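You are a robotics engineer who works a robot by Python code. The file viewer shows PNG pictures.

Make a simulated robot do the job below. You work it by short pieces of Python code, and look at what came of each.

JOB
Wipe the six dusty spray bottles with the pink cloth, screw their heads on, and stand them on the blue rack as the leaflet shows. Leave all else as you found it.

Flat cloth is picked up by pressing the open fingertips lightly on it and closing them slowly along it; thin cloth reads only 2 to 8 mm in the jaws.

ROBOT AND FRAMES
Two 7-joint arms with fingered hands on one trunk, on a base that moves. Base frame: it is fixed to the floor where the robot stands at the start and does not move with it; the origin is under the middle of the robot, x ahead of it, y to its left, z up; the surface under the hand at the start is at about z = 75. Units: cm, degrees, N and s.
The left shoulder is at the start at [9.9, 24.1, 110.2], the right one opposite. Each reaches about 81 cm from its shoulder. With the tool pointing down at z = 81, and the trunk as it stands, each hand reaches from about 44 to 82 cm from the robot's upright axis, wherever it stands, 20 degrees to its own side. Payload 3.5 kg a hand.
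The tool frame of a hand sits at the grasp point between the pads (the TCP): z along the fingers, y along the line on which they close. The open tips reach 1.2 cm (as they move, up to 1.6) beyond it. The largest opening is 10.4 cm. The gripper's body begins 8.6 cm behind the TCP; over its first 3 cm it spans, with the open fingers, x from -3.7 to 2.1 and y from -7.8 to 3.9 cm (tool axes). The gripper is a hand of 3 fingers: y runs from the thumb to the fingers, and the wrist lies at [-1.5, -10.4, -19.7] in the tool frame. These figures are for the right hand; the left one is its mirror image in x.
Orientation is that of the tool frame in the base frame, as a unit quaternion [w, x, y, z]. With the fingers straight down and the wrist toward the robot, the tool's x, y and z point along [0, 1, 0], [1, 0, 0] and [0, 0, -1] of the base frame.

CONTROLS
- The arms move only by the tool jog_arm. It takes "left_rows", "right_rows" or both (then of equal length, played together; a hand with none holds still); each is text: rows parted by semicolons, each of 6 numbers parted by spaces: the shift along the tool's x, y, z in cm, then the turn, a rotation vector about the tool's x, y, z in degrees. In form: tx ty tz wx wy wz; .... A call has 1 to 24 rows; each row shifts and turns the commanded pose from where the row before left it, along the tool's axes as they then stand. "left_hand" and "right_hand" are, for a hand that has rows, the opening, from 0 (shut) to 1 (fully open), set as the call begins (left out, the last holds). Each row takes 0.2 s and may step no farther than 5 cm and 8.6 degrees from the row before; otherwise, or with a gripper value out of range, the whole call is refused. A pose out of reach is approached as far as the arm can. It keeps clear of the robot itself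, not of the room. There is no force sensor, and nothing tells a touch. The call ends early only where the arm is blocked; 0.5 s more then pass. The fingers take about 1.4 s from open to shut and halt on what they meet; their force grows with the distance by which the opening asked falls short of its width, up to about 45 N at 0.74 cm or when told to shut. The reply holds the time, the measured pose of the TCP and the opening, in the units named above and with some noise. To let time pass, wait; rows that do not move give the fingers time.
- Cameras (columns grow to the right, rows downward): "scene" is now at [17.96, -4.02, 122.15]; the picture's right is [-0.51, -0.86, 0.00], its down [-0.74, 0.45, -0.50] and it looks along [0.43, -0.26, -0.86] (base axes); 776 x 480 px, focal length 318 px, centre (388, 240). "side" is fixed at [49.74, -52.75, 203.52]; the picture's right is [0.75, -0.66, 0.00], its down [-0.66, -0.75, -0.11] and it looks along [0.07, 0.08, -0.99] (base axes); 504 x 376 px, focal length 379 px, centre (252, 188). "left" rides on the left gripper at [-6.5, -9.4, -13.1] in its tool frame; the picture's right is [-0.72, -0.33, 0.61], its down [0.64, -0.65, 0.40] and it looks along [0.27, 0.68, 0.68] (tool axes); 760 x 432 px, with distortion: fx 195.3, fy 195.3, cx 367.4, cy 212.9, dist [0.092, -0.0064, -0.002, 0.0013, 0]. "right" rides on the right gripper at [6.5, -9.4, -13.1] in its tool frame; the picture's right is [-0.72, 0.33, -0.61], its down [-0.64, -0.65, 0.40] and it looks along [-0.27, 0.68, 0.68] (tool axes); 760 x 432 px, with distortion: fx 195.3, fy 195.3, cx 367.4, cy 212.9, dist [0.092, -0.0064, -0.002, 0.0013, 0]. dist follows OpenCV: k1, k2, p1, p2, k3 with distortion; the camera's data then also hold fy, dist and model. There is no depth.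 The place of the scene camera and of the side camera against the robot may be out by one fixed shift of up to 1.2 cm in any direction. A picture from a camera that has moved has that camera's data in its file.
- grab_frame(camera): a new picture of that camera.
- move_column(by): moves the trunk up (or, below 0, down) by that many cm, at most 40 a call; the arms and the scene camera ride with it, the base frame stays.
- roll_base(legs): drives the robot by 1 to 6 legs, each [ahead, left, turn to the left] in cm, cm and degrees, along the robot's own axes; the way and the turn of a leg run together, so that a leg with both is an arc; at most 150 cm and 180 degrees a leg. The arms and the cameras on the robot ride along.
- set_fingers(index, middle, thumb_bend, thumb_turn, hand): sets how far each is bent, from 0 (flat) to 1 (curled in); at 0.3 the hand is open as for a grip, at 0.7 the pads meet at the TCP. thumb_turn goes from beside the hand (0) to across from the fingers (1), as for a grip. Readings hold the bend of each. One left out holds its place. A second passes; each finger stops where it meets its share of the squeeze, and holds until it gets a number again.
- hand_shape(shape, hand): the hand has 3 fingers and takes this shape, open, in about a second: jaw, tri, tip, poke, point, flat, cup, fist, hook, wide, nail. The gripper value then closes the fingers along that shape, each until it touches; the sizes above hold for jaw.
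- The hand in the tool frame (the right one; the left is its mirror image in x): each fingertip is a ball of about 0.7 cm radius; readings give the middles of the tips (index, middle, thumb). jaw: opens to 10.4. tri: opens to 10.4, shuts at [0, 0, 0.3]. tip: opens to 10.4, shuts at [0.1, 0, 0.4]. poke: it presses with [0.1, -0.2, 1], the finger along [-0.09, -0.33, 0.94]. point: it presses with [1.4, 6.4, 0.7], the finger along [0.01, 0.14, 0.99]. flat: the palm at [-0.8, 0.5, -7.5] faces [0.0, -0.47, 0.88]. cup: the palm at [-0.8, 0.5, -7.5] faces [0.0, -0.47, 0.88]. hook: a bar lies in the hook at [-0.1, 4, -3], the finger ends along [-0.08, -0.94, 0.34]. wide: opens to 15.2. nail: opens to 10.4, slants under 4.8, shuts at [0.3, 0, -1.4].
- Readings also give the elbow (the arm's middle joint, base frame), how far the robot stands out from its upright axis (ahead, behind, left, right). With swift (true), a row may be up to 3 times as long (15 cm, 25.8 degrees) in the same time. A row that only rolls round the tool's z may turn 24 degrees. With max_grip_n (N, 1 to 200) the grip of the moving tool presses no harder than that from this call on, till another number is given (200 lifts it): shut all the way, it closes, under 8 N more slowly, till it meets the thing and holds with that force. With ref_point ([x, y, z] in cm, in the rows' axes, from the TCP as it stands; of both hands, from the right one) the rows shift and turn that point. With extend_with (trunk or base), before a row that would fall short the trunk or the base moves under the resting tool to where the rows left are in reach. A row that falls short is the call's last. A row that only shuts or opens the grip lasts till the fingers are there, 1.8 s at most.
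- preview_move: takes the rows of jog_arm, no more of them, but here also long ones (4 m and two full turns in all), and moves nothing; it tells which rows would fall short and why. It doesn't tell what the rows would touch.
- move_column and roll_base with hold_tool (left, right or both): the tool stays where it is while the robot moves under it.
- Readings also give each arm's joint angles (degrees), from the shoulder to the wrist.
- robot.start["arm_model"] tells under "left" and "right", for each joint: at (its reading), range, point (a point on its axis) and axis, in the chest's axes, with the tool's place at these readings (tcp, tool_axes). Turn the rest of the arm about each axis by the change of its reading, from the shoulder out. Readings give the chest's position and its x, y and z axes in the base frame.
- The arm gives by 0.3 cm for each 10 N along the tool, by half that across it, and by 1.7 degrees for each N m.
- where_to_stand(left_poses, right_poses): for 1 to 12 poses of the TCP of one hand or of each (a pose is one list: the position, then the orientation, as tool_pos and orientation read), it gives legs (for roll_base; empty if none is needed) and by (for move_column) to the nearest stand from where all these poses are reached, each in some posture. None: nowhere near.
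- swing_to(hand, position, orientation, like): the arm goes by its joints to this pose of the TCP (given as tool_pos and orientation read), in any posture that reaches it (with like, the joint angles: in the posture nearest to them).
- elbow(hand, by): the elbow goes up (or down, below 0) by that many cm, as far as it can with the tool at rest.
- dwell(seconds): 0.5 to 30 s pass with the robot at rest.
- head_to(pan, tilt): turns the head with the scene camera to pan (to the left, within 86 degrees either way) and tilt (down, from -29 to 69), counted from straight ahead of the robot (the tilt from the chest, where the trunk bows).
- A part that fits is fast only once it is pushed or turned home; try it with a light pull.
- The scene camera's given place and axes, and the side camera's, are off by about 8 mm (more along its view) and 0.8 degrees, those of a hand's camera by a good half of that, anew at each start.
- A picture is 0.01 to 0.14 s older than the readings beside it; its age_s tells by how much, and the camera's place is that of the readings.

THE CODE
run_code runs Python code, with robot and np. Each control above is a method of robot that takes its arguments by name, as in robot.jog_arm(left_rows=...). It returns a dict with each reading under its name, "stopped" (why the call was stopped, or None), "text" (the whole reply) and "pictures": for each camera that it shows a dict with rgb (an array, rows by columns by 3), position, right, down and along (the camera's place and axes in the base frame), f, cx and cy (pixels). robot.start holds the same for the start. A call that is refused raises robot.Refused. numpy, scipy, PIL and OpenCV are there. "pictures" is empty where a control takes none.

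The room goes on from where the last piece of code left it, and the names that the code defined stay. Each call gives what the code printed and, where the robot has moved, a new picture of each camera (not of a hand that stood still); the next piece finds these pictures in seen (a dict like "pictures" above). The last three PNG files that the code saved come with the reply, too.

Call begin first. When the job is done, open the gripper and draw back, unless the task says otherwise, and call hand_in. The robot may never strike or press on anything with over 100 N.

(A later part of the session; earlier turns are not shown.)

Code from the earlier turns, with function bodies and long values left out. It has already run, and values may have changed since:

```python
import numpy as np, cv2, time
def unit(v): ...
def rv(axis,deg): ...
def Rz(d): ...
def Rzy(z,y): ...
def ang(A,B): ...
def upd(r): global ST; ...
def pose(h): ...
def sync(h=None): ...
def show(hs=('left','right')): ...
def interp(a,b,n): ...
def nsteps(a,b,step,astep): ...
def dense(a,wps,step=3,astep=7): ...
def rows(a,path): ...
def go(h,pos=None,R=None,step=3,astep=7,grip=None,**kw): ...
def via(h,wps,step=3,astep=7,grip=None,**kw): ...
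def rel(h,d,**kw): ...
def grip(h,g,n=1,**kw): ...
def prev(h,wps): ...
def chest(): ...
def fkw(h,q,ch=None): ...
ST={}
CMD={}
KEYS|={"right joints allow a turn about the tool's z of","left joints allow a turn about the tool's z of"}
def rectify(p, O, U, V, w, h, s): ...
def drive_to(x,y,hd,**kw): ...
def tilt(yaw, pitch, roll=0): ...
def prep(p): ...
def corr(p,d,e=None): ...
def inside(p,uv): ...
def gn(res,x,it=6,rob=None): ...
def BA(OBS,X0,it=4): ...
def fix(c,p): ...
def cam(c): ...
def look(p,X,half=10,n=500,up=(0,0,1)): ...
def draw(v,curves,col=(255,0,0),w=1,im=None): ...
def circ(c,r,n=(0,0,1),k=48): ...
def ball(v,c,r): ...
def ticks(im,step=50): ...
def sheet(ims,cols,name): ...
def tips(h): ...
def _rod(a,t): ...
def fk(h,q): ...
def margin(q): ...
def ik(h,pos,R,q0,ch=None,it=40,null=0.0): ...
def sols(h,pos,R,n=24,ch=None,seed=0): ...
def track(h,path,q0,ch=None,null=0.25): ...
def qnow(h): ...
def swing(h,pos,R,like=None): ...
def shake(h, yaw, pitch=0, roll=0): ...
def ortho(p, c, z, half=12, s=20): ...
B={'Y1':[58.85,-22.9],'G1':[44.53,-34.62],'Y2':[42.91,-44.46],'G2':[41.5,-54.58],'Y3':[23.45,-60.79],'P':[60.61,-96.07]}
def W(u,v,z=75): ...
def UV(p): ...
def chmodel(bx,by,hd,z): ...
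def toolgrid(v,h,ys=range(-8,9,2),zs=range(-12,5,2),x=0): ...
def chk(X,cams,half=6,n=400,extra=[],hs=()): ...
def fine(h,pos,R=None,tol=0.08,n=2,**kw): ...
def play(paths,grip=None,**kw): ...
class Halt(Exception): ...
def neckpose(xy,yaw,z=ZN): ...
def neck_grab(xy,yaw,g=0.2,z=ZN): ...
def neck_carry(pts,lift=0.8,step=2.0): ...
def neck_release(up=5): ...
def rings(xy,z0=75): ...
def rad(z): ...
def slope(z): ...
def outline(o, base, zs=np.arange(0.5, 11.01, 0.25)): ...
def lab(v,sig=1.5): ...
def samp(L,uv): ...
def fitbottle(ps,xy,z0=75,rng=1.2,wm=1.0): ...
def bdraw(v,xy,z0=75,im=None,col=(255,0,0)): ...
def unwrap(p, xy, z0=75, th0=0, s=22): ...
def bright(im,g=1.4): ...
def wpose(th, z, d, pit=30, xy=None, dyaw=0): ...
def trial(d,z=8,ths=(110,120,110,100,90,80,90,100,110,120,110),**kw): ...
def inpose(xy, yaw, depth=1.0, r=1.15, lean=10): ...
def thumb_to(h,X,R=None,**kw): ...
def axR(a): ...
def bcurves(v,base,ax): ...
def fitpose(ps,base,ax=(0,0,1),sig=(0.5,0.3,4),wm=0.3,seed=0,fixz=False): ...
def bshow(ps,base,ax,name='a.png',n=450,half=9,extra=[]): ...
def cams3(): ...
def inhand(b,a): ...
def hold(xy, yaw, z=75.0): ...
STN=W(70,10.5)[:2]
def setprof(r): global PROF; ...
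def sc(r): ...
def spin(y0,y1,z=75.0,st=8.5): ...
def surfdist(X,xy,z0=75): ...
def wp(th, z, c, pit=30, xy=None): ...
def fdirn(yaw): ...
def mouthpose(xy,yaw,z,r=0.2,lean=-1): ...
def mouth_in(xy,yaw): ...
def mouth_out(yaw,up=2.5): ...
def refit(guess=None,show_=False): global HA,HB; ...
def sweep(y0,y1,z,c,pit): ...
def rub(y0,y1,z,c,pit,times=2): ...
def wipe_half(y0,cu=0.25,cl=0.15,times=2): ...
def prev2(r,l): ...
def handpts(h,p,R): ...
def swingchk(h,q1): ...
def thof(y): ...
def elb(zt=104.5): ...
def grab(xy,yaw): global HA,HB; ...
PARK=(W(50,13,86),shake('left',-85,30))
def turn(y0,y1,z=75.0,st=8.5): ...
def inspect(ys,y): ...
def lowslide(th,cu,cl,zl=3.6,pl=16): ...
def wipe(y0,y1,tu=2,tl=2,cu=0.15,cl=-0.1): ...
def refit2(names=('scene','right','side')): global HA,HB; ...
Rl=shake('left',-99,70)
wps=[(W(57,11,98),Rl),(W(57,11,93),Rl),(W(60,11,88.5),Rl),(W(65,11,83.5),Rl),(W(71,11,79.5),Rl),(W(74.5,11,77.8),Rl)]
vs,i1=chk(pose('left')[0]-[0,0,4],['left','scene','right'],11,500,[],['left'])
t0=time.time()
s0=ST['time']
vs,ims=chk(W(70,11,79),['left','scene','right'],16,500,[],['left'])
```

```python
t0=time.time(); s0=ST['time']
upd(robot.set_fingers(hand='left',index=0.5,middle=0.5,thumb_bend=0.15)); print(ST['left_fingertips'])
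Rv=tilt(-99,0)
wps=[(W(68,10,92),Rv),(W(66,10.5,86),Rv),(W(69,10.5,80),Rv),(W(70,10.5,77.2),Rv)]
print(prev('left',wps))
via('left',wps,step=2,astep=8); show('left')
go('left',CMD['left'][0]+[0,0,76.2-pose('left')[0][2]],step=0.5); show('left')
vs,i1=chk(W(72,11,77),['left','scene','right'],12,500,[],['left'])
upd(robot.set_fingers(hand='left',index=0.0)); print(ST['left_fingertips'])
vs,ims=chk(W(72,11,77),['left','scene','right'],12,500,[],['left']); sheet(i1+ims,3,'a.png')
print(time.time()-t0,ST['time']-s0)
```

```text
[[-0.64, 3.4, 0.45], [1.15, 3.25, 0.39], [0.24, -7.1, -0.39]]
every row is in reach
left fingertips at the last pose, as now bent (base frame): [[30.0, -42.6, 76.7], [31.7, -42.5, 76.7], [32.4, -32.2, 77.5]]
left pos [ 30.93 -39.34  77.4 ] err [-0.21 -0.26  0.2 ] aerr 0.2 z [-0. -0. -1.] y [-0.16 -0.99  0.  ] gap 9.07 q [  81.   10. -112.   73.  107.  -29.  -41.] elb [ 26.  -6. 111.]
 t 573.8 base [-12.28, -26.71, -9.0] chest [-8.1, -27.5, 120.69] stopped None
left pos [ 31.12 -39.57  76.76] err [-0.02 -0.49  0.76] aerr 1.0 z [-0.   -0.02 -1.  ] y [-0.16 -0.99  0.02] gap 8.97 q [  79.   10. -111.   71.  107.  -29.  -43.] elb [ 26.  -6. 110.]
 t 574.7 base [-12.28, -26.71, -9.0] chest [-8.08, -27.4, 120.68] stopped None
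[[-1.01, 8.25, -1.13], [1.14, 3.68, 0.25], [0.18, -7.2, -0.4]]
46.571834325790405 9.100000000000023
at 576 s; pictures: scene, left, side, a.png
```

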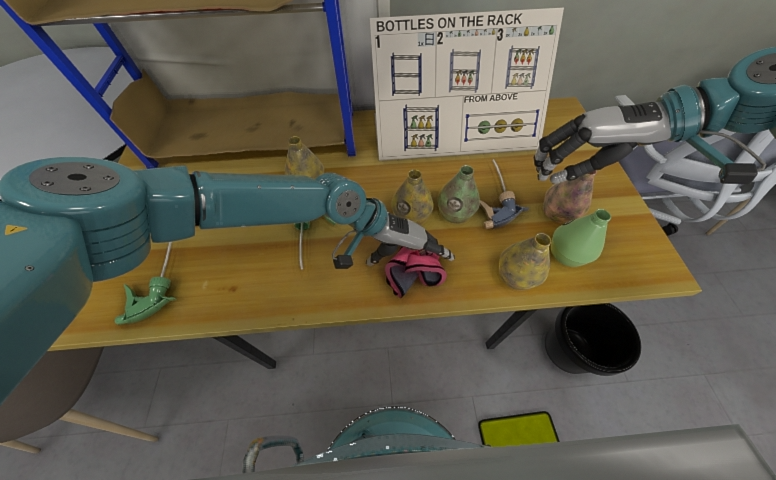

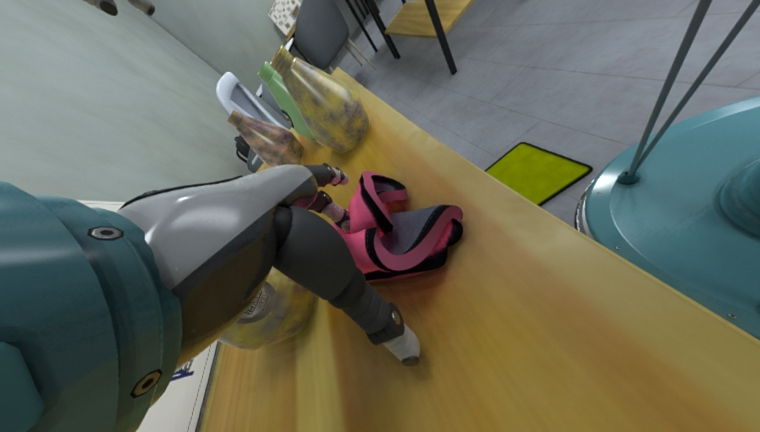

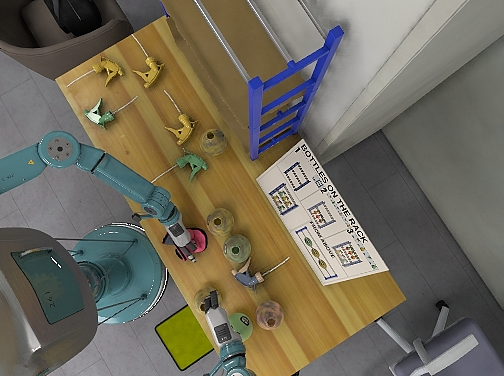

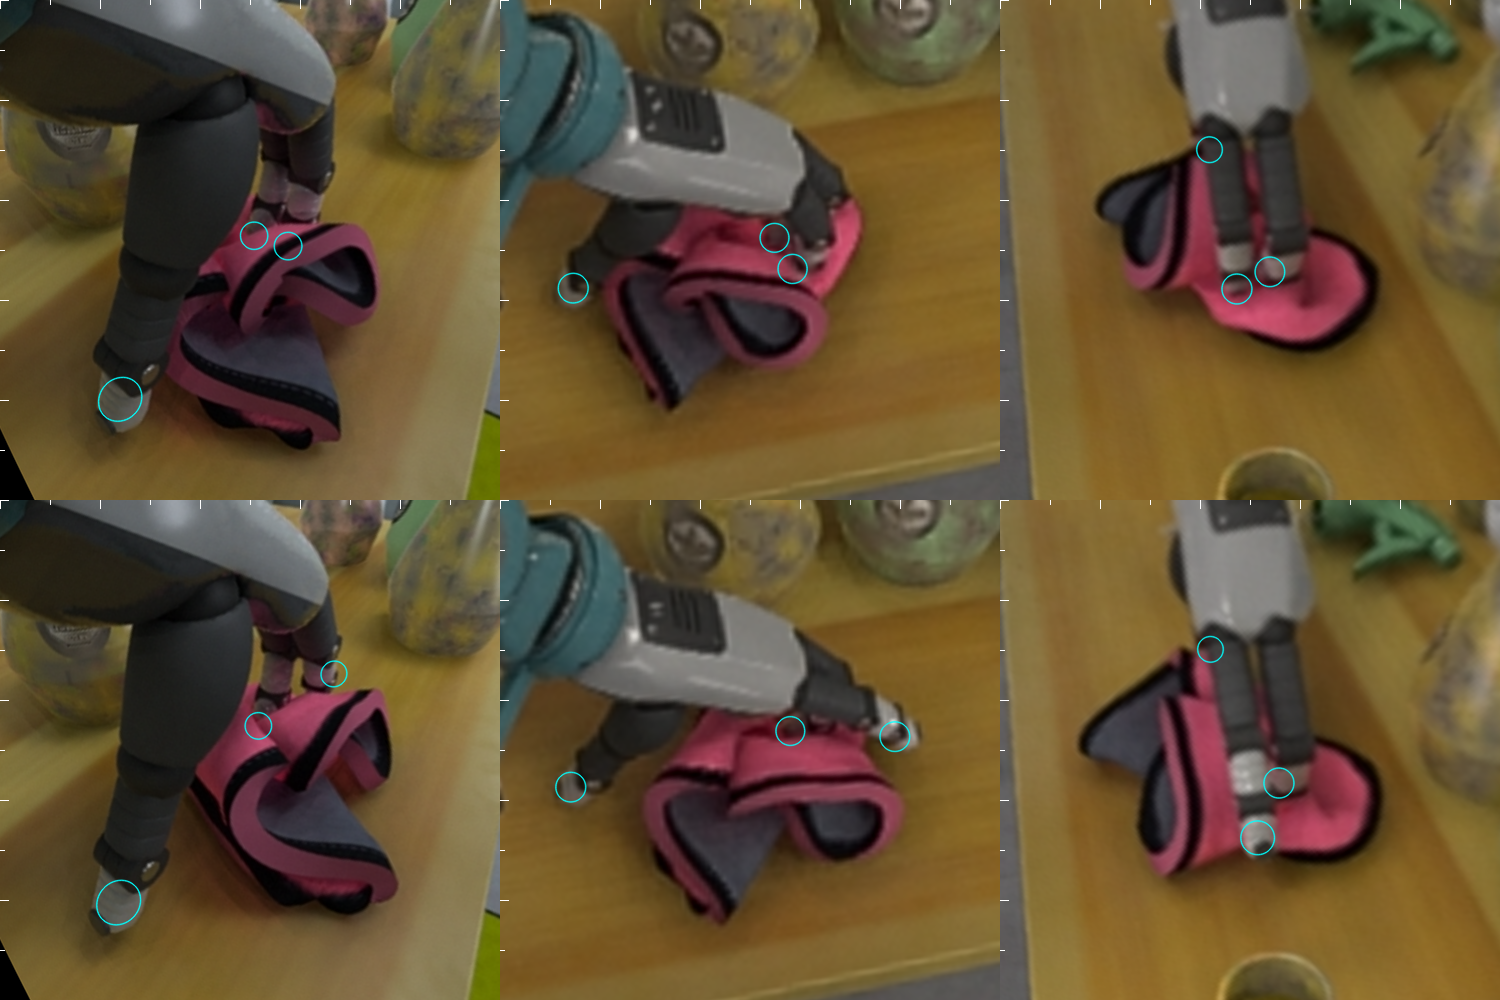

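```python
t0=time.time(); s0=ST['time']
rel('left',[0,0,8],step=2); via('left',[(W(58,8,92),Rv)],grip=1.0,step=3.5); print(ST['left_fingertips'],ST['left_shape'])
CW=W(72,10,76)
vs,ims=chk(CW,['left','scene','right'],12,500,[],['left']); sheet(ims,3,'a.png')
sheet([ticks(ortho(cam(c),CW,76.5,12.5,20)) for c in ('scene','side')],2,'b.png')
print(time.time()-t0,ST['time']-s0)
```

```text
[[-0.64, 5.86, 0.28], [1.1, 5.82, 0.39], [0.03, -6.03, 0.16]] jaw
12.317494869232178 2.8999999999999773
at 579 s; pictures: scene, left, side, a.png, b.png
```

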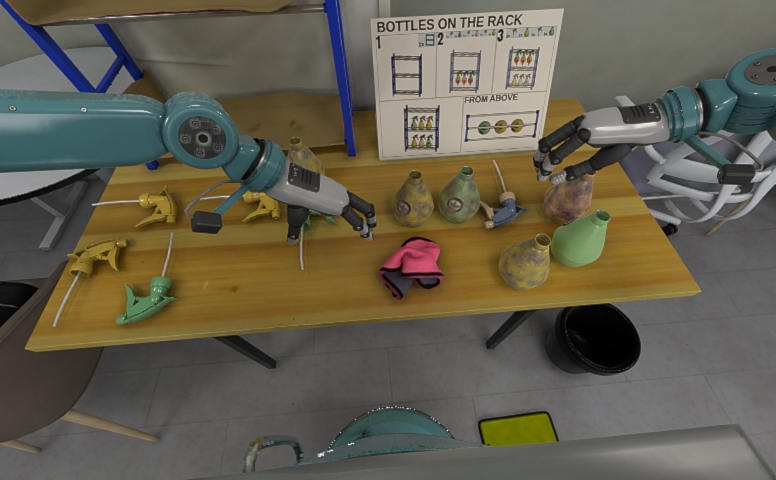

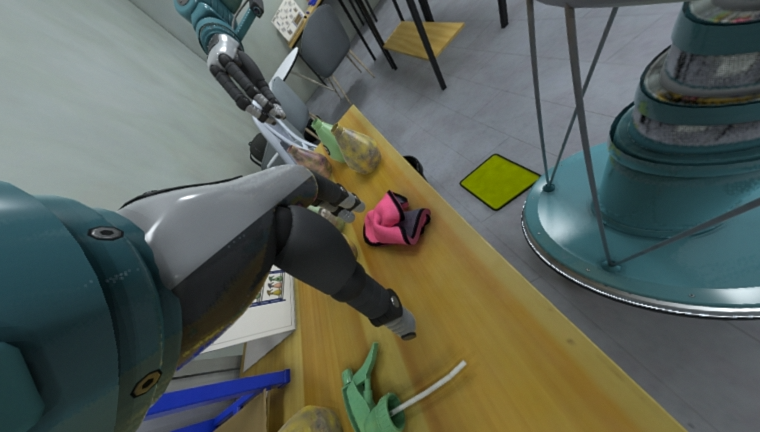

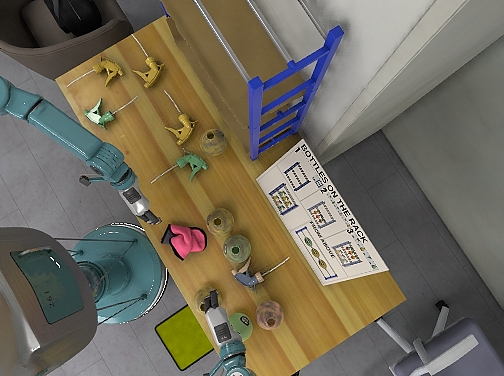

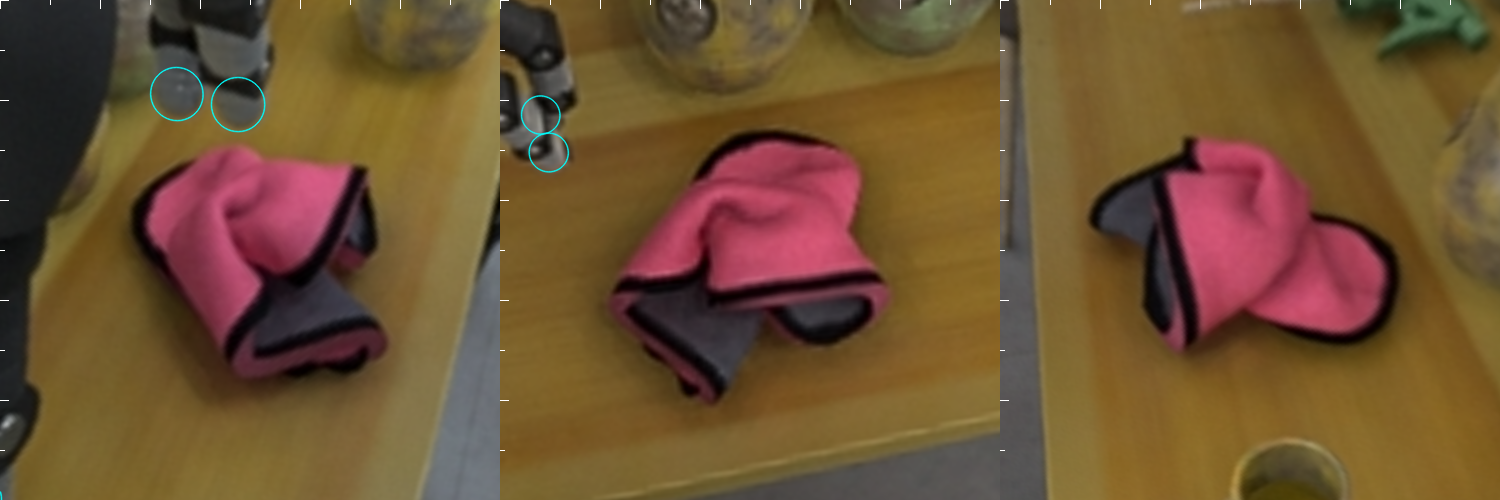

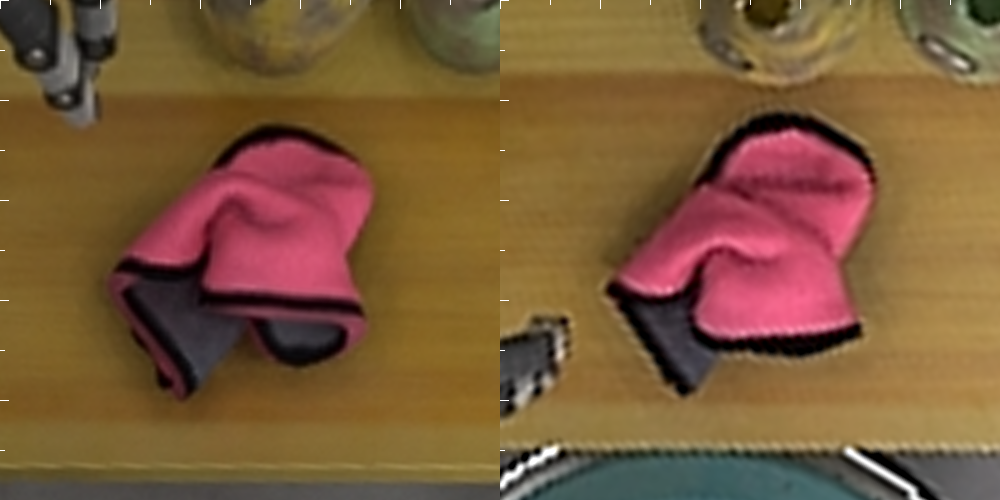

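```python
t0=time.time(); s0=ST['time']
via('left',[(W(72,10.5,86),Rv)],grip=0.75,step=3.5); go('left',W(72,10.5,77.3),step=1.5); show('left')
grip('left',0.0,max_grip_n=25); upd(robot.dwell(seconds=0.5)); print(ST['left_finger_gap'],ST['left_fingertips'])
vs,i1=chk(W(72,10,77),['left','scene','right'],12,450,[],['left'])
via('left',[(W(70,10.5,88),Rv),(W(62,11,91),shake('left',-95,40))],step=2.5,astep=8.4); upd(robot.dwell(seconds=0.5)); print(ST['left_finger_gap'],ST['left_fingertips']); show('left')
vs,ims=chk(pose('left')[0]-[0,0,3],['left','scene','right'],12,450,[],['left']); sheet(i1+ims,3,'a.png')
print(time.time()-t0,ST['time']-s0)
```

```text
left pos [ 30.94 -41.38  77.07] err [ 0.11 -0.32 -0.23] aerr 0.1 z [-0.  0. -1.] y [-0.16 -0.99  0.  ] gap 7.7 q [  80.    6. -111.   69.  107.  -30.  -40.] elb [ 26.  -8. 110.]
 t 581.8 base [-12.28, -26.72, -9.0] chest [-7.95, -27.49, 120.5] stopped None
4.97 [[-0.64, 3.1, 0.4], [1.08, 3.02, 0.5], [-0.03, -3.26, 0.25]]
0.0 [[-0.59, -0.12, 0.28], [0.85, 0.79, 0.81], [1.22, -1.79, 0.21]]
left pos [ 32.86 -31.43  90.84] err [-0.02 -0.17 -0.16] aerr 0.4 z [-0.06 -0.76 -0.65] y [ 1.   -0.08  0.  ] gap 0.0 q [ 108.   28. -144.  122.  161.   46.    8.] elb [ 27.   4. 123.]
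 t 588.0 base [-12.28, -26.72, -9.0] chest [-8.02, -27.44, 120.36] stopped None
58.1401481628418 9.200000000000045
at 588 s; pictures: scene, left, side, a.png
```

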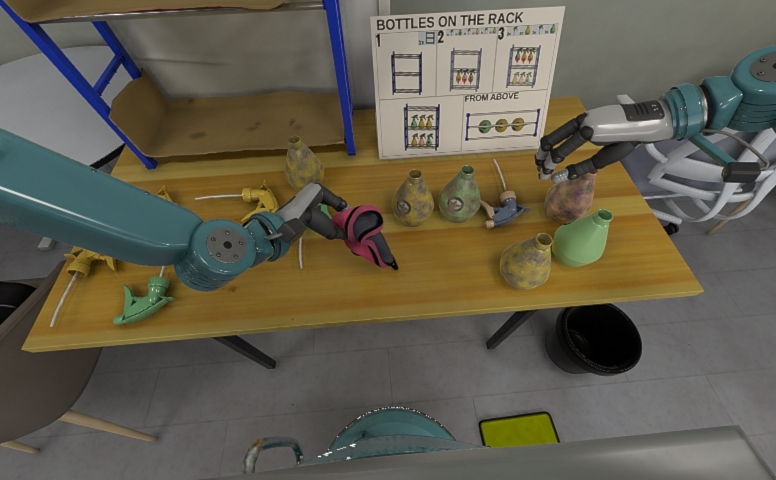

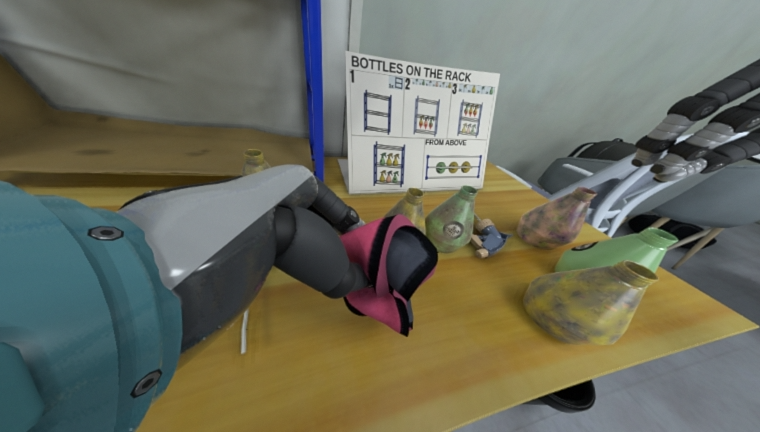

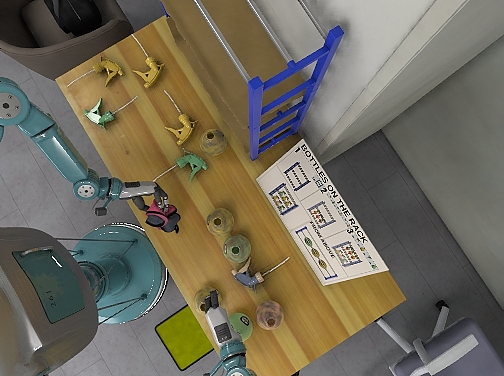

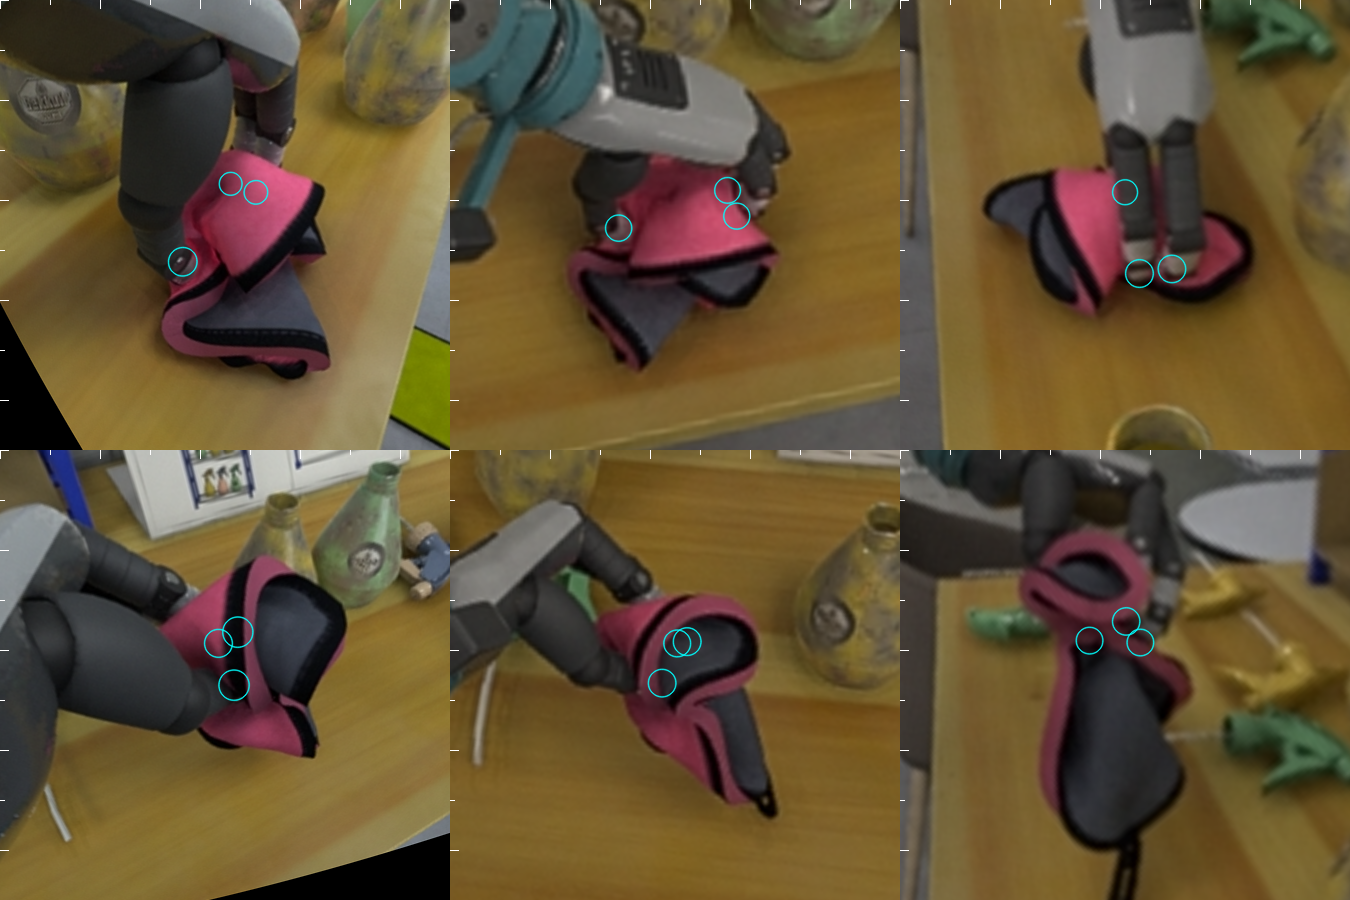

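```python
t0=time.time(); s0=ST['time']
go('left',W(52,12,99),shake('left',-85,30),step=3.5)
p,R=CMD['left']
q,e=ik('left',p,R,[30,50,-45,118,10,-35,95],null=0.05); print(q,e,qnow('left')); c=swingchk('left',q); print(c)
if c[:,3].min()>90 and c[:,4].max()<32:
    swing('left',p,R,q); go('left',*PARK,step=3.5); show()
print(ST['left_finger_gap'],ST['left_fingertips'])
print(time.time()-t0,ST['time']-s0)
```

```text
[ 27.85  59.24 -39.48 132.49  26.19 -37.91 106.07] 0.0005008782740287698 [ 115.6   58.5 -142.7  132.8  156.    36.8    5. ]
[[ 35.11 -21.43  98.69  98.19  17.51]
 [ 31.39 -26.2  101.34 100.98  14.74]
 [ 27.59 -29.24 103.55 103.31  11.42]
 [ 24.31 -30.9  105.   104.82   8.36]
 [ 21.99 -31.61 105.54 105.37   6.81]
 [ 20.95 -31.74 105.2  105.     6.07]
 [ 21.35 -31.42 104.16 103.91   6.34]
 [ 23.24 -30.58 102.7  102.39   7.64]
 [ 26.48 -28.9  101.14 100.75  10.21]
 [ 30.73 -26.    99.8   99.35  14.06]
 [ 35.42 -21.53  99.    98.5   17.83]]
Traceback (most recent call last):
  File "code74", line 7, in <module>
    swing('left',p,R,q); go('left',*PARK,step=3.5); show()
    ~~~~~^^^^^^^^^^^^^^
Refused: it found no way there; nothing moved
at 592 s; pictures: scene, left, side
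```

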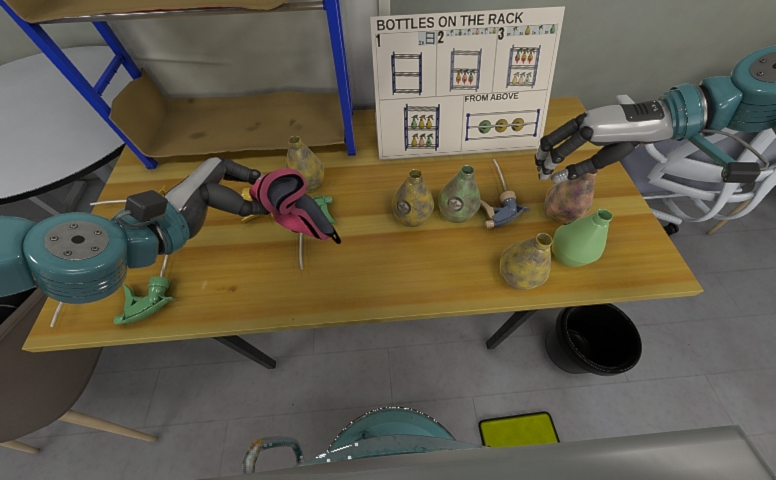

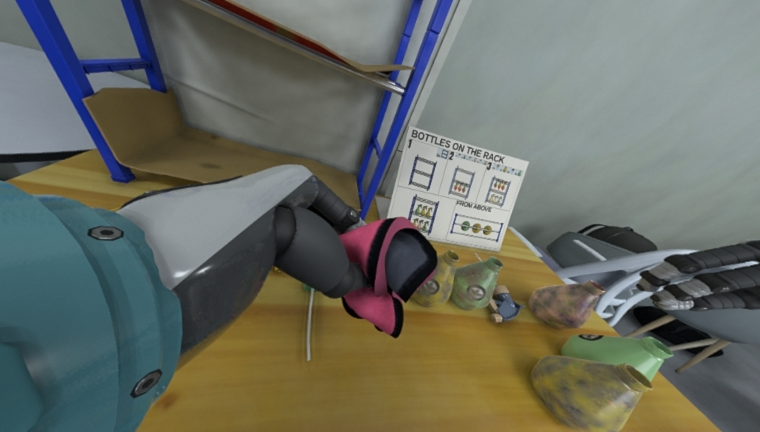

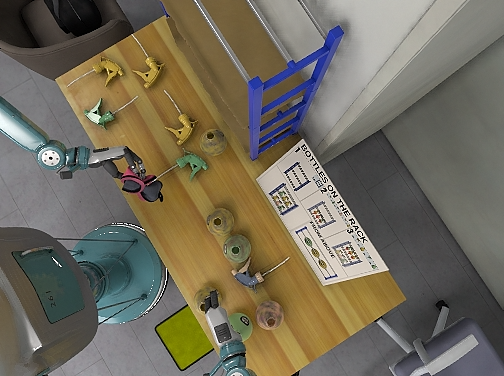

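```python
t0=time.time(); s0=ST['time']
r=upd(robot.elbow(hand='left',by=-20)); print([l for l in r['text'].split('\n') if l.split(':')[0] not in KEYS]); show('left')
for pos,RR in [(W(50,14,99),shake('left',-85,30)),(W(48,16,102),shake('left',-95,30)),(W(48,16,102),shake('left',-75,45))]:
    q,e=ik('left',pos,RR,[45,65,-55,125,30,-35,95],null=0.05); c=swingchk('left',q); print(np.round(q),e,c[:,3].min(),c[:,4].max())
    if c[:,3].min()>90 and c[:,4].max()<32:
        try:
            swing('left',pos,RR,q); show('left'); break
        except robot.Refused as ex: print(ex)
print(time.time()-t0,ST['time']-s0)
```

```text
['left hand out of reach, approached as far as the arm can: row 1']
left pos [ 35.21 -21.45  98.58] err [-0.2   0.08 -0.42] aerr 0.3 z [ 0.07 -0.86 -0.5 ] y [1.   0.08 0.  ] gap 0.0 q [ 104.   63. -129.  132.  162.   34.   -6.] elb [ 17.  19. 121.]
 t 595.4 base [-12.28, -26.71, -9.0] chest [-8.02, -27.46, 121.0] stopped None
[ 36.  64. -49. 127.  27. -30. 110.] 0.00034130850526149336 98.13871214325873 19.822119735441955
it found no way there; nothing moved
[ 60.  70. -67. 117.  73. -18.  72.] 0.00011546041696213513 98.13871214325873 21.983386115684258
it found no way there; nothing moved
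[ 51.  60. -50. 132.  33. -62. 108.] 0.0004562856385883106 98.13871214325873 21.483041971884443
it found no way there; nothing moved
23.650540113449097 3.5
at 596 s; pictures: scene, side
```

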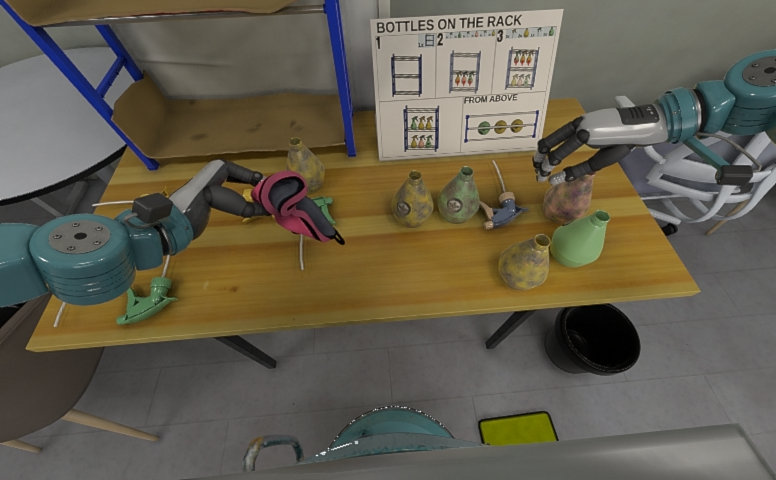

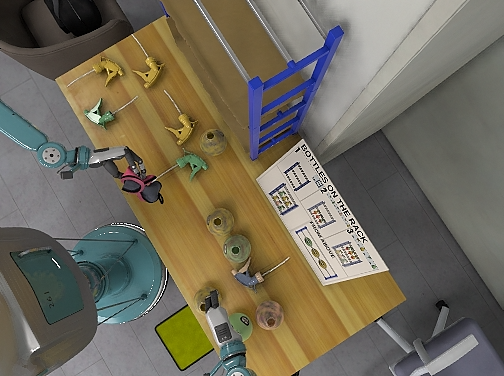

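```python
def jpath(h,qs,st=5):
    out=[]; q0=qnow(h); p0,R0,_,_=fkw(h,q0); dp=CMD[h][0]-p0; dR=CMD[h][1]@R0.T
    for q1 in qs:
        q1=np.array(q1,float); n=int(np.ceil(np.abs(q1-q0).max()/st))
        for t in np.linspace(0,1,n+1)[1:]:
            p,R,_,_=fkw(h,q0+(q1-q0)*t); out.append((p+dp,dR@R))
        q0=q1
    return out
t0=time.time(); s0=ST['time']
rel('left',[0,0,5]); q=qnow('left'); print(q)
qa=q.copy(); qa[4]=85; qa[6]=q[6]+(q[4]-85)*0.8; qa[5]=25
qb=qa.copy(); qb[5]=-25
P=jpath('left',[qa,qb],6); print(np.array([np.r_[UV(p),p[2]] for p,R in P])[::3])
if min(p[2] for p,R in P)>92:
    via('left',P,step=4,astep=8.4); show('left')
    r=upd(robot.elbow(hand='left',by=-15)); show('left')
print(time.time()-t0,ST['time']-s0)
```

```text
[ 128.6   58.  -147.3  136.1  165.    34.2    3.5]
[[ 52.75  11.76 104.98]
 [ 54.88  10.33 107.52]
 [ 56.7    8.05 109.34]
 [ 58.08   5.25 110.29]
 [ 58.95   2.28 110.38]
 [ 58.35   0.67 106.08]
 [ 55.83  -0.75 100.39]
 [ 51.84  -2.6   95.75]]
left pos [ 20.6  -17.54  94.71] err [ 0.02 -0.11  0.2 ] aerr 0.2 z [-0.56 -0.35 -0.75] y [ 0.81 -0.44 -0.4 ] gap 0.0 q [ 123.   62. -139.  136.   86.  -31.   66.] elb [ 16.  19. 125.]
 t 603.9 base [-12.28, -26.71, -9.0] chest [-8.08, -27.49, 120.75] stopped None
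left pos [ 20.59 -17.64  94.62] err [ 0.01 -0.21  0.11] aerr 0.3 z [-0.56 -0.36 -0.75] y [ 0.81 -0.44 -0.4 ] gap 0.0 q [ 44.  65. -50. 136.  78. -65.  59.] elb [ 12.  20. 110.]
 t 606.2 base [-12.28, -26.71, -9.0] chest [-8.11, -27.44, 120.98] stopped None
65.77402544021606 10.800000000000068
at 606 s; pictures: scene, left, side
```

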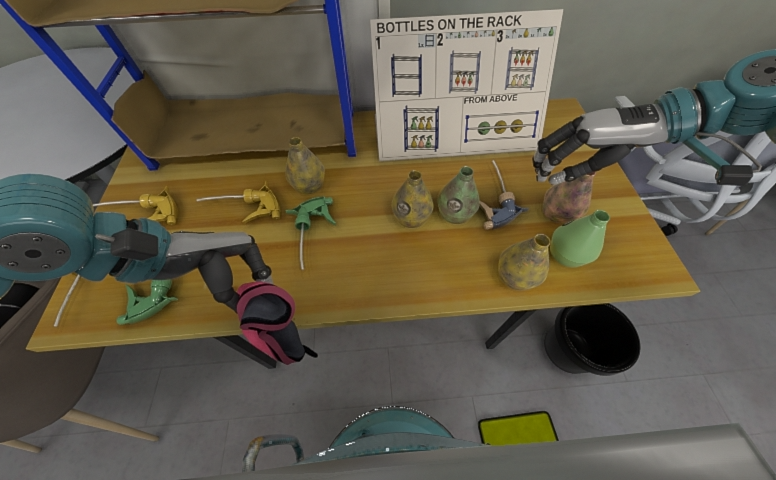

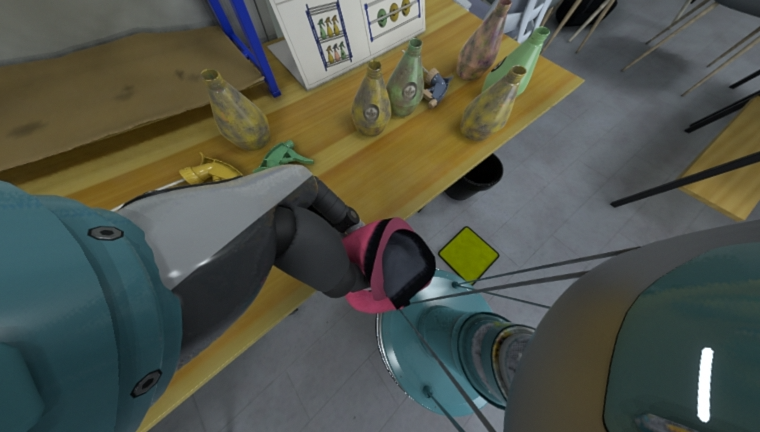

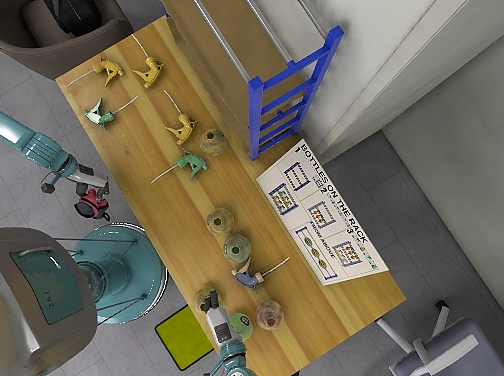

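```python
t0=time.time(); s0=ST['time']
PARK=(W(50,13,89),shake('left',-85,30))
def locate(xy,names=('scene','right'),rng=1.2,name='a.png'):
    ps=[cam(c) for c in names]; f=fitbottle(ps,xy,rng=rng); each=[fitbottle([p],f,rng=0.7) for p in ps]
    print('located',f,UV(f),'moved',f-np.array(xy[:2]),'views',[np.round(e-f,2) for e in each])
    if name: sheet([bright(bdraw(look(p,[*f,82],9,400),f),1.2) for p in ps],len(ps),name)
    return f
play({'left':dense(CMD['left'],[(W(50,10,95),shake('left',-90,35)),PARK],3,8),'right':dense(CMD['right'],[mouthpose(B['Y2'],50,96),mouthpose(B['Y2'],50,90.3)],3,8)})
show(); elb()
xy=locate(B['Y2'])
print(time.time()-t0,ST['time']-s0)
```

```text
left pos [ 36.45 -19.86  88.98] err [-0.26 -0.15 -0.02] aerr 0.5 z [ 0.07 -0.86 -0.5 ] y [ 1.    0.09 -0.01] gap 0.0 q [ 14.  51. -36. 116.  26. -23.  90.] elb [  6.  17. 101.]
right pos [ 43.86 -43.33  90.59] err [-0.05  0.05  0.06] aerr 0.2 z [-0.01 -0.02 -1.  ] y [ 0.64  0.77 -0.02] gap 1.03 q [ 88.  28. -95.  75.  93. -44. -15.] elb [ 15. -67. 116.]
 t 609.1 base [-12.28, -26.72, -9.0] chest [-8.11, -27.46, 120.97] stopped None
elbow 116.12 -> 105.36 [ 62.  19. -48.  75.  62. -71. -22.]
located [ 42.93 -44.57] [73.59 22.99] moved [-0.06 -0.12] views [array([-0.07,  0.05]), array([0.17, 0.11])]
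29.459767818450928 4.599999999999909
at 611 s; pictures: scene, right, left, side, a.png
```

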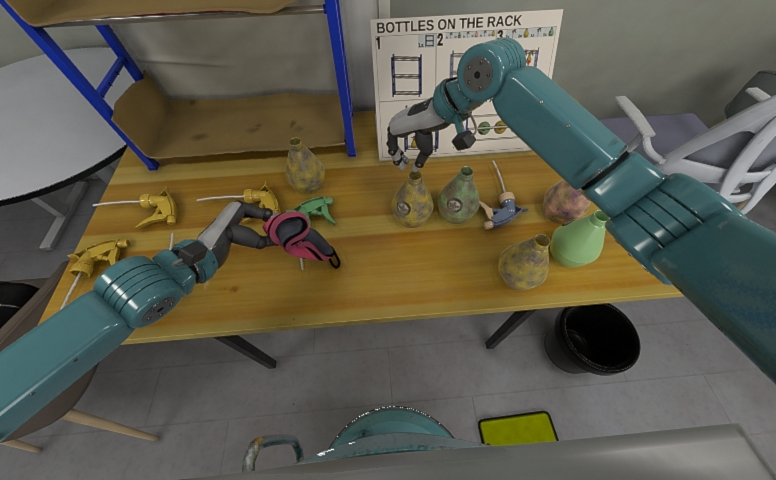

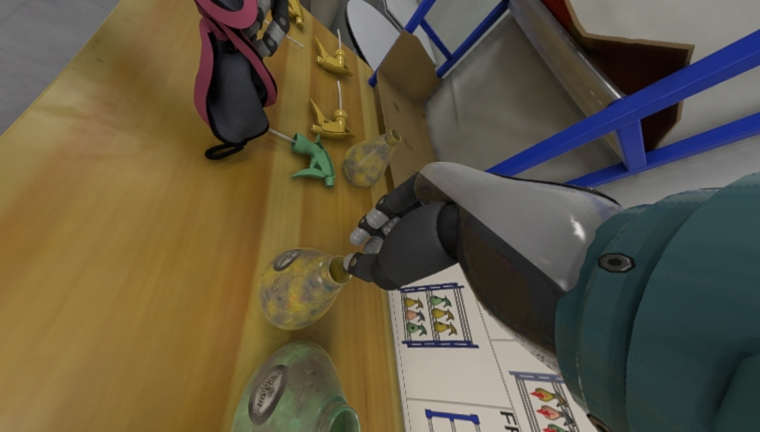

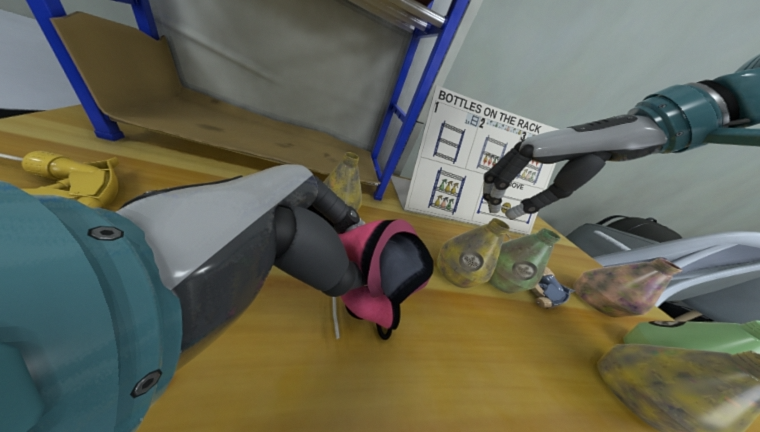

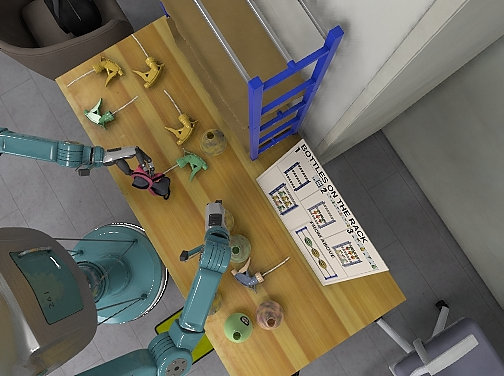

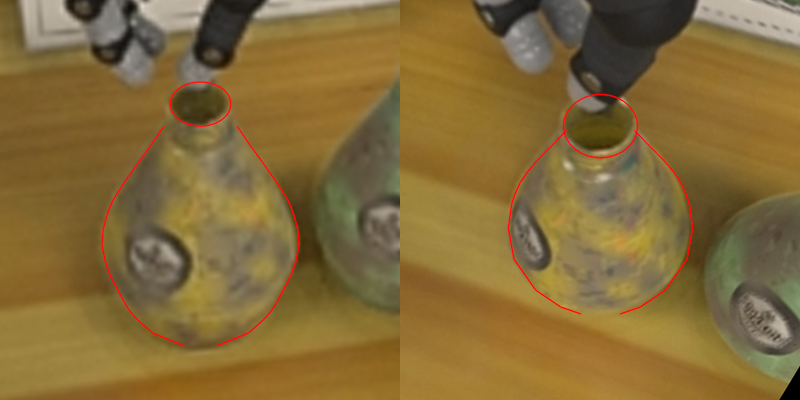

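```python
t0=time.time(); s0=ST['time']
print(ST['left_fingertips'])
xy=(xy+np.array(B['Y2']))/2
mouth_in(xy,50); HB=np.array([0.1,-1.6,12.55]); HA=unit([-0.01,0.03,-1])
via('right',[hold(xy,50,75.7),hold(W(72,15),25,75.7),hold(STN,2,75.7)],step=2.5,astep=8)
ps,b,a=refit()
y=2; th=thof(y)
play({'left':dense(CMD['left'],[wp(th,7.6,5,28)],3.5,8),'right':dense(CMD['right'],[hold(STN,y)],3,8.4)})
go('left',*wp(th,7.6,0.5,28),step=1.3); show()
vs,i1=chk([*STN,81],['left','scene','right'],10,400,[],['left'])
y=rub(2,176,7.6,0.5,28,1); show()
vs,i2=chk([*STN,81],['left','scene','right'],10,400,[],['left'])
bshow(ps,b,a,n=400,extra=i1+i2)
print(time.time()-t0,ST['time']-s0,ST['left_fingertips'])
```

```text
[[-0.66, -0.34, 0.24], [1.04, 0.74, 0.76], [1.4, -1.58, 0.17]]
in: thumb [-0.02  0.2  -1.04] gap 0.0 [[0.71, 0.37, 0.4], [-1.11, 0.62, 0.31], [-0.14, -0.53, 0.19]]
bottle [ 30.04 -38.74  76.03] [ 0.06 -0.04  1.  ] in hand [ 0.51 -2.53 12.43] [-0.05  0.1  -0.99]
left pos [ 28.86 -34.67  82.75] err [ 0.03 -0.09 -0.01] aerr 0.5 z [ 0.32 -0.82 -0.48] y [ 0.93  0.36 -0.  ] gap 0.0 q [-11.  -1. -30. 111. -26. -28.  90.] elb [-10.  -5.  91.]
right pos [ 32.24 -38.72  87.79] err [-0.22  0.23  0.16] aerr 0.4 z [ 0.1  -0.05 -0.99] y [0.99 0.03 0.1 ] gap 0.0 q [ 37.  18. -55. 118.   3. -91.  47.] elb [  5. -61.  96.]
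 t 619.9 base [-12.28, -26.71, -9.0] chest [-8.08, -27.44, 120.93] stopped None
left pos [ 32.66 -34.46  82.59] err [ 0.01 -0.21 -0.17] aerr 0.4 z [-0.34 -0.82 -0.47] y [ 0.92 -0.39 -0.  ] gap 0.0 q [ 58.  37. -95.  89.  40.   4.  88.] elb [ 20.   9. 104.]
right pos [ 29.92 -39.2   87.68] err [ 0.1  -0.12  0.05] aerr 0.4 z [-0.09  0.06 -0.99] y [-0.99  0.07  0.1 ] gap 0.0 q [  81.    2.  -89.   49.  108. -109. -136.] elb [ 19. -54. 112.]
 t 624.8 base [-12.28, -26.71, -9.0] chest [-8.07, -27.45, 120.94] stopped None
139.01881551742554 14.0 [[-0.66, -0.34, 0.24], [1.11, 0.68, 0.7], [1.28, -1.8, 0.22]]
at 625 s; pictures: scene, right, left, side, a.png
```

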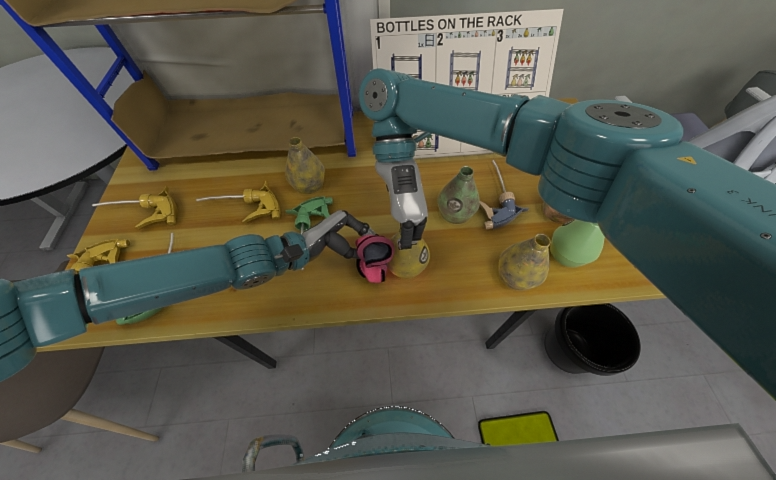

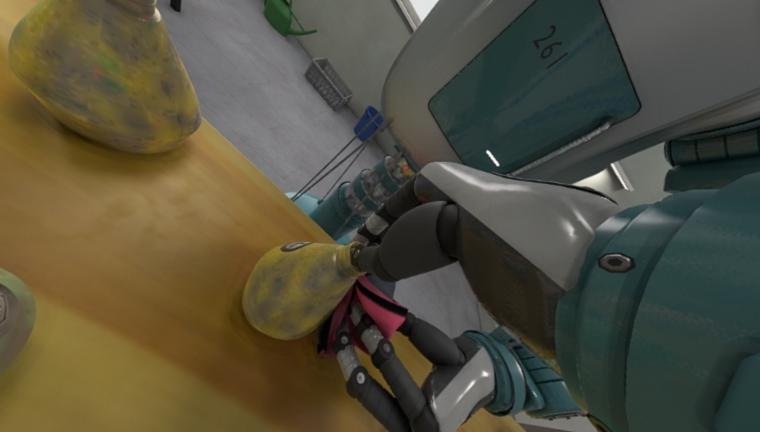

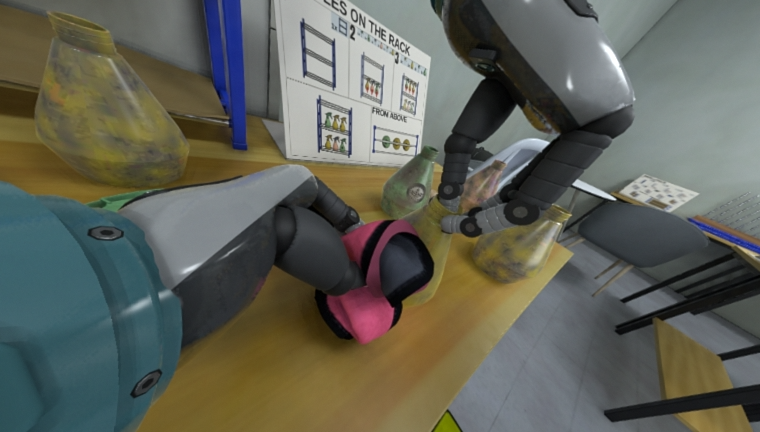

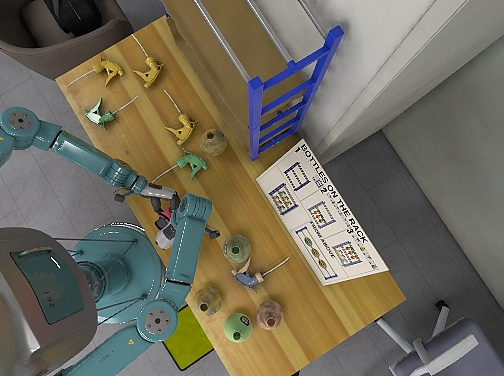

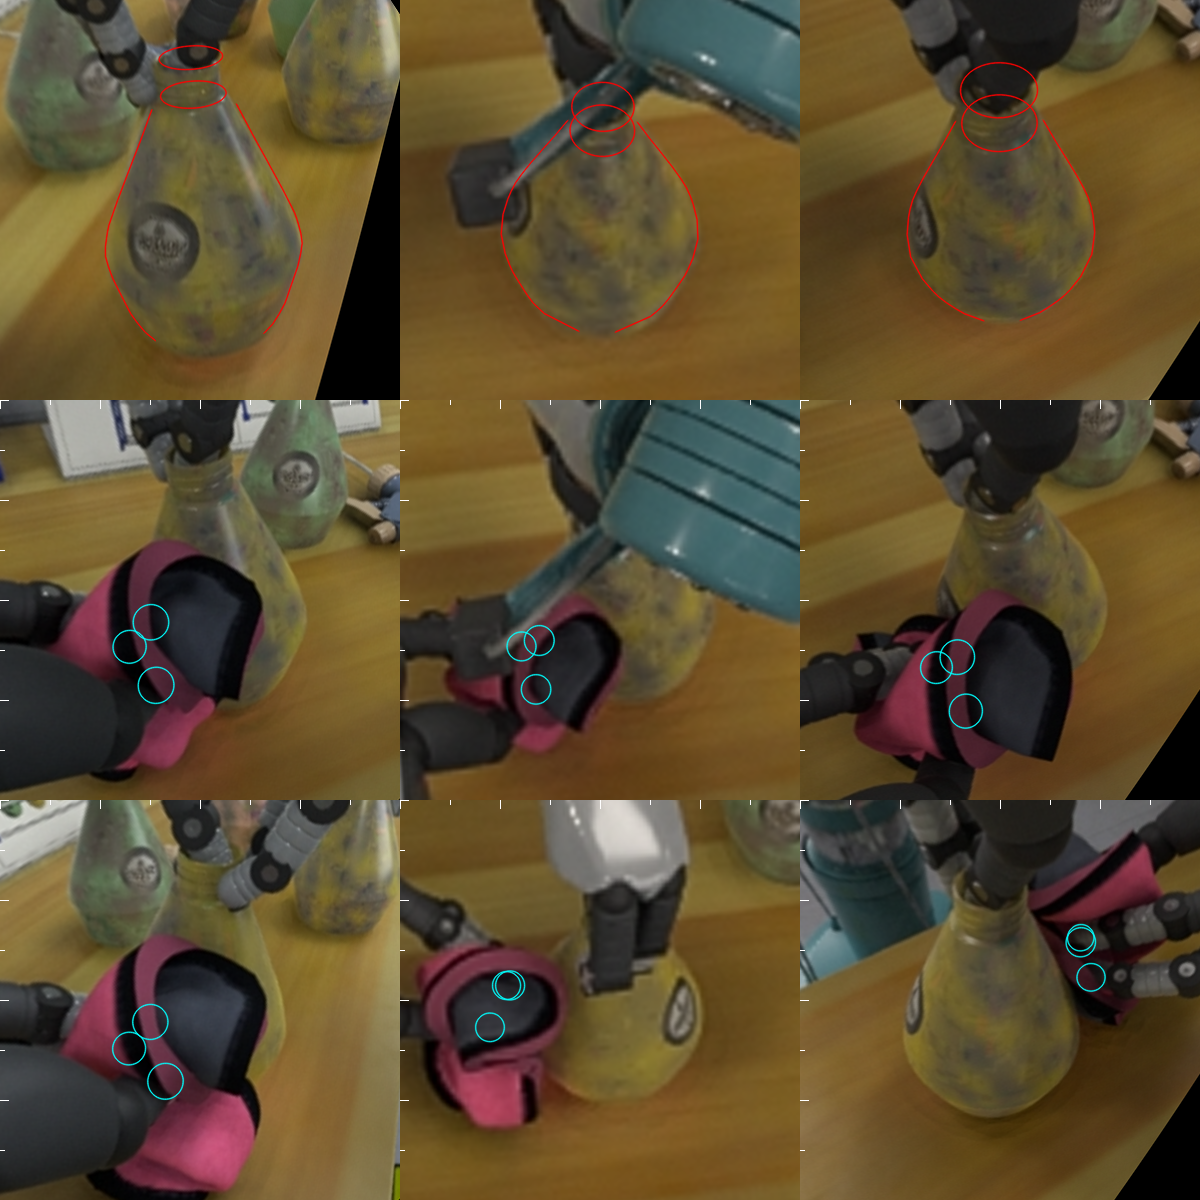

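```python
t0=time.time(); s0=ST['time']
y=rub(176,2,7.6,0.5,28,1); show(); elb()
th=thof(y); via('left',lowslide(th,0.5,0.4,3.6,18),step=1.7)
vs,i1=chk([*STN,80],['left','scene','right'],10,400,[],['left'])
y=rub(2,176,3.6,0.4,18,2); th=thof(y); show()
via('left',[wp(th,5,3,22),wp((th+90)/2,9,8,30),PARK],step=3.5,astep=8); elb()
ps,b,a=refit()
y=inspect([2,90,178],y)
sheet(i1,3,'b.png')
print(time.time()-t0,ST['time']-s0,ST['left_fingertips'])
```

```text
left pos [ 28.81 -34.66  82.67] err [-0.02 -0.08 -0.09] aerr 0.4 z [ 0.32 -0.82 -0.47] y [ 0.93  0.37 -0.  ] gap 0.0 q [-11.  -1. -29. 110. -25. -28.  89.] elb [-10.  -5.  91.]
right pos [ 32.41 -38.88  87.66] err [-0.05  0.07  0.03] aerr 0.6 z [ 0.1  -0.04 -0.99] y [0.99 0.03 0.1 ] gap 0.0 q [ 57.  27. -76. 117.  14. -88.  69.] elb [ 10. -66. 103.]
 t 632.0 base [-12.28, -26.71, -9.0] chest [-8.1, -27.45, 120.97] stopped None
left pos [ 28.47 -33.65  79.27] err [ 0.08 -0.21  0.56] aerr 0.5 z [ 0.34 -0.89 -0.3 ] y [ 0.93  0.36 -0.  ] gap 0.0 q [-10.   4. -30.  97. -69. -10. 145.] elb [-9. -2. 91.]
right pos [ 32.24 -39.01  87.57] err [-0.22 -0.06 -0.06] aerr 0.3 z [ 0.1  -0.04 -0.99] y [1.   0.03 0.09] gap 0.0 q [ 58.  27. -78. 117.  15. -87.  70.] elb [ 11. -66. 104.]
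 t 643.7 base [-12.28, -26.72, -9.0] chest [-8.16, -27.46, 121.04] stopped None
bottle [ 31.09 -39.14  74.91] [-0.    0.02  1.  ] in hand [ 0.42 -2.49 12.58] [-0.02  0.09 -1.  ]
283.2760407924652 27.600000000000023 [[-0.52, -0.3, 0.17], [0.99, 0.82, 0.75], [1.37, -1.51, 0.12]]
at 652 s; pictures: scene, right, left, side, a.png, b.png
```

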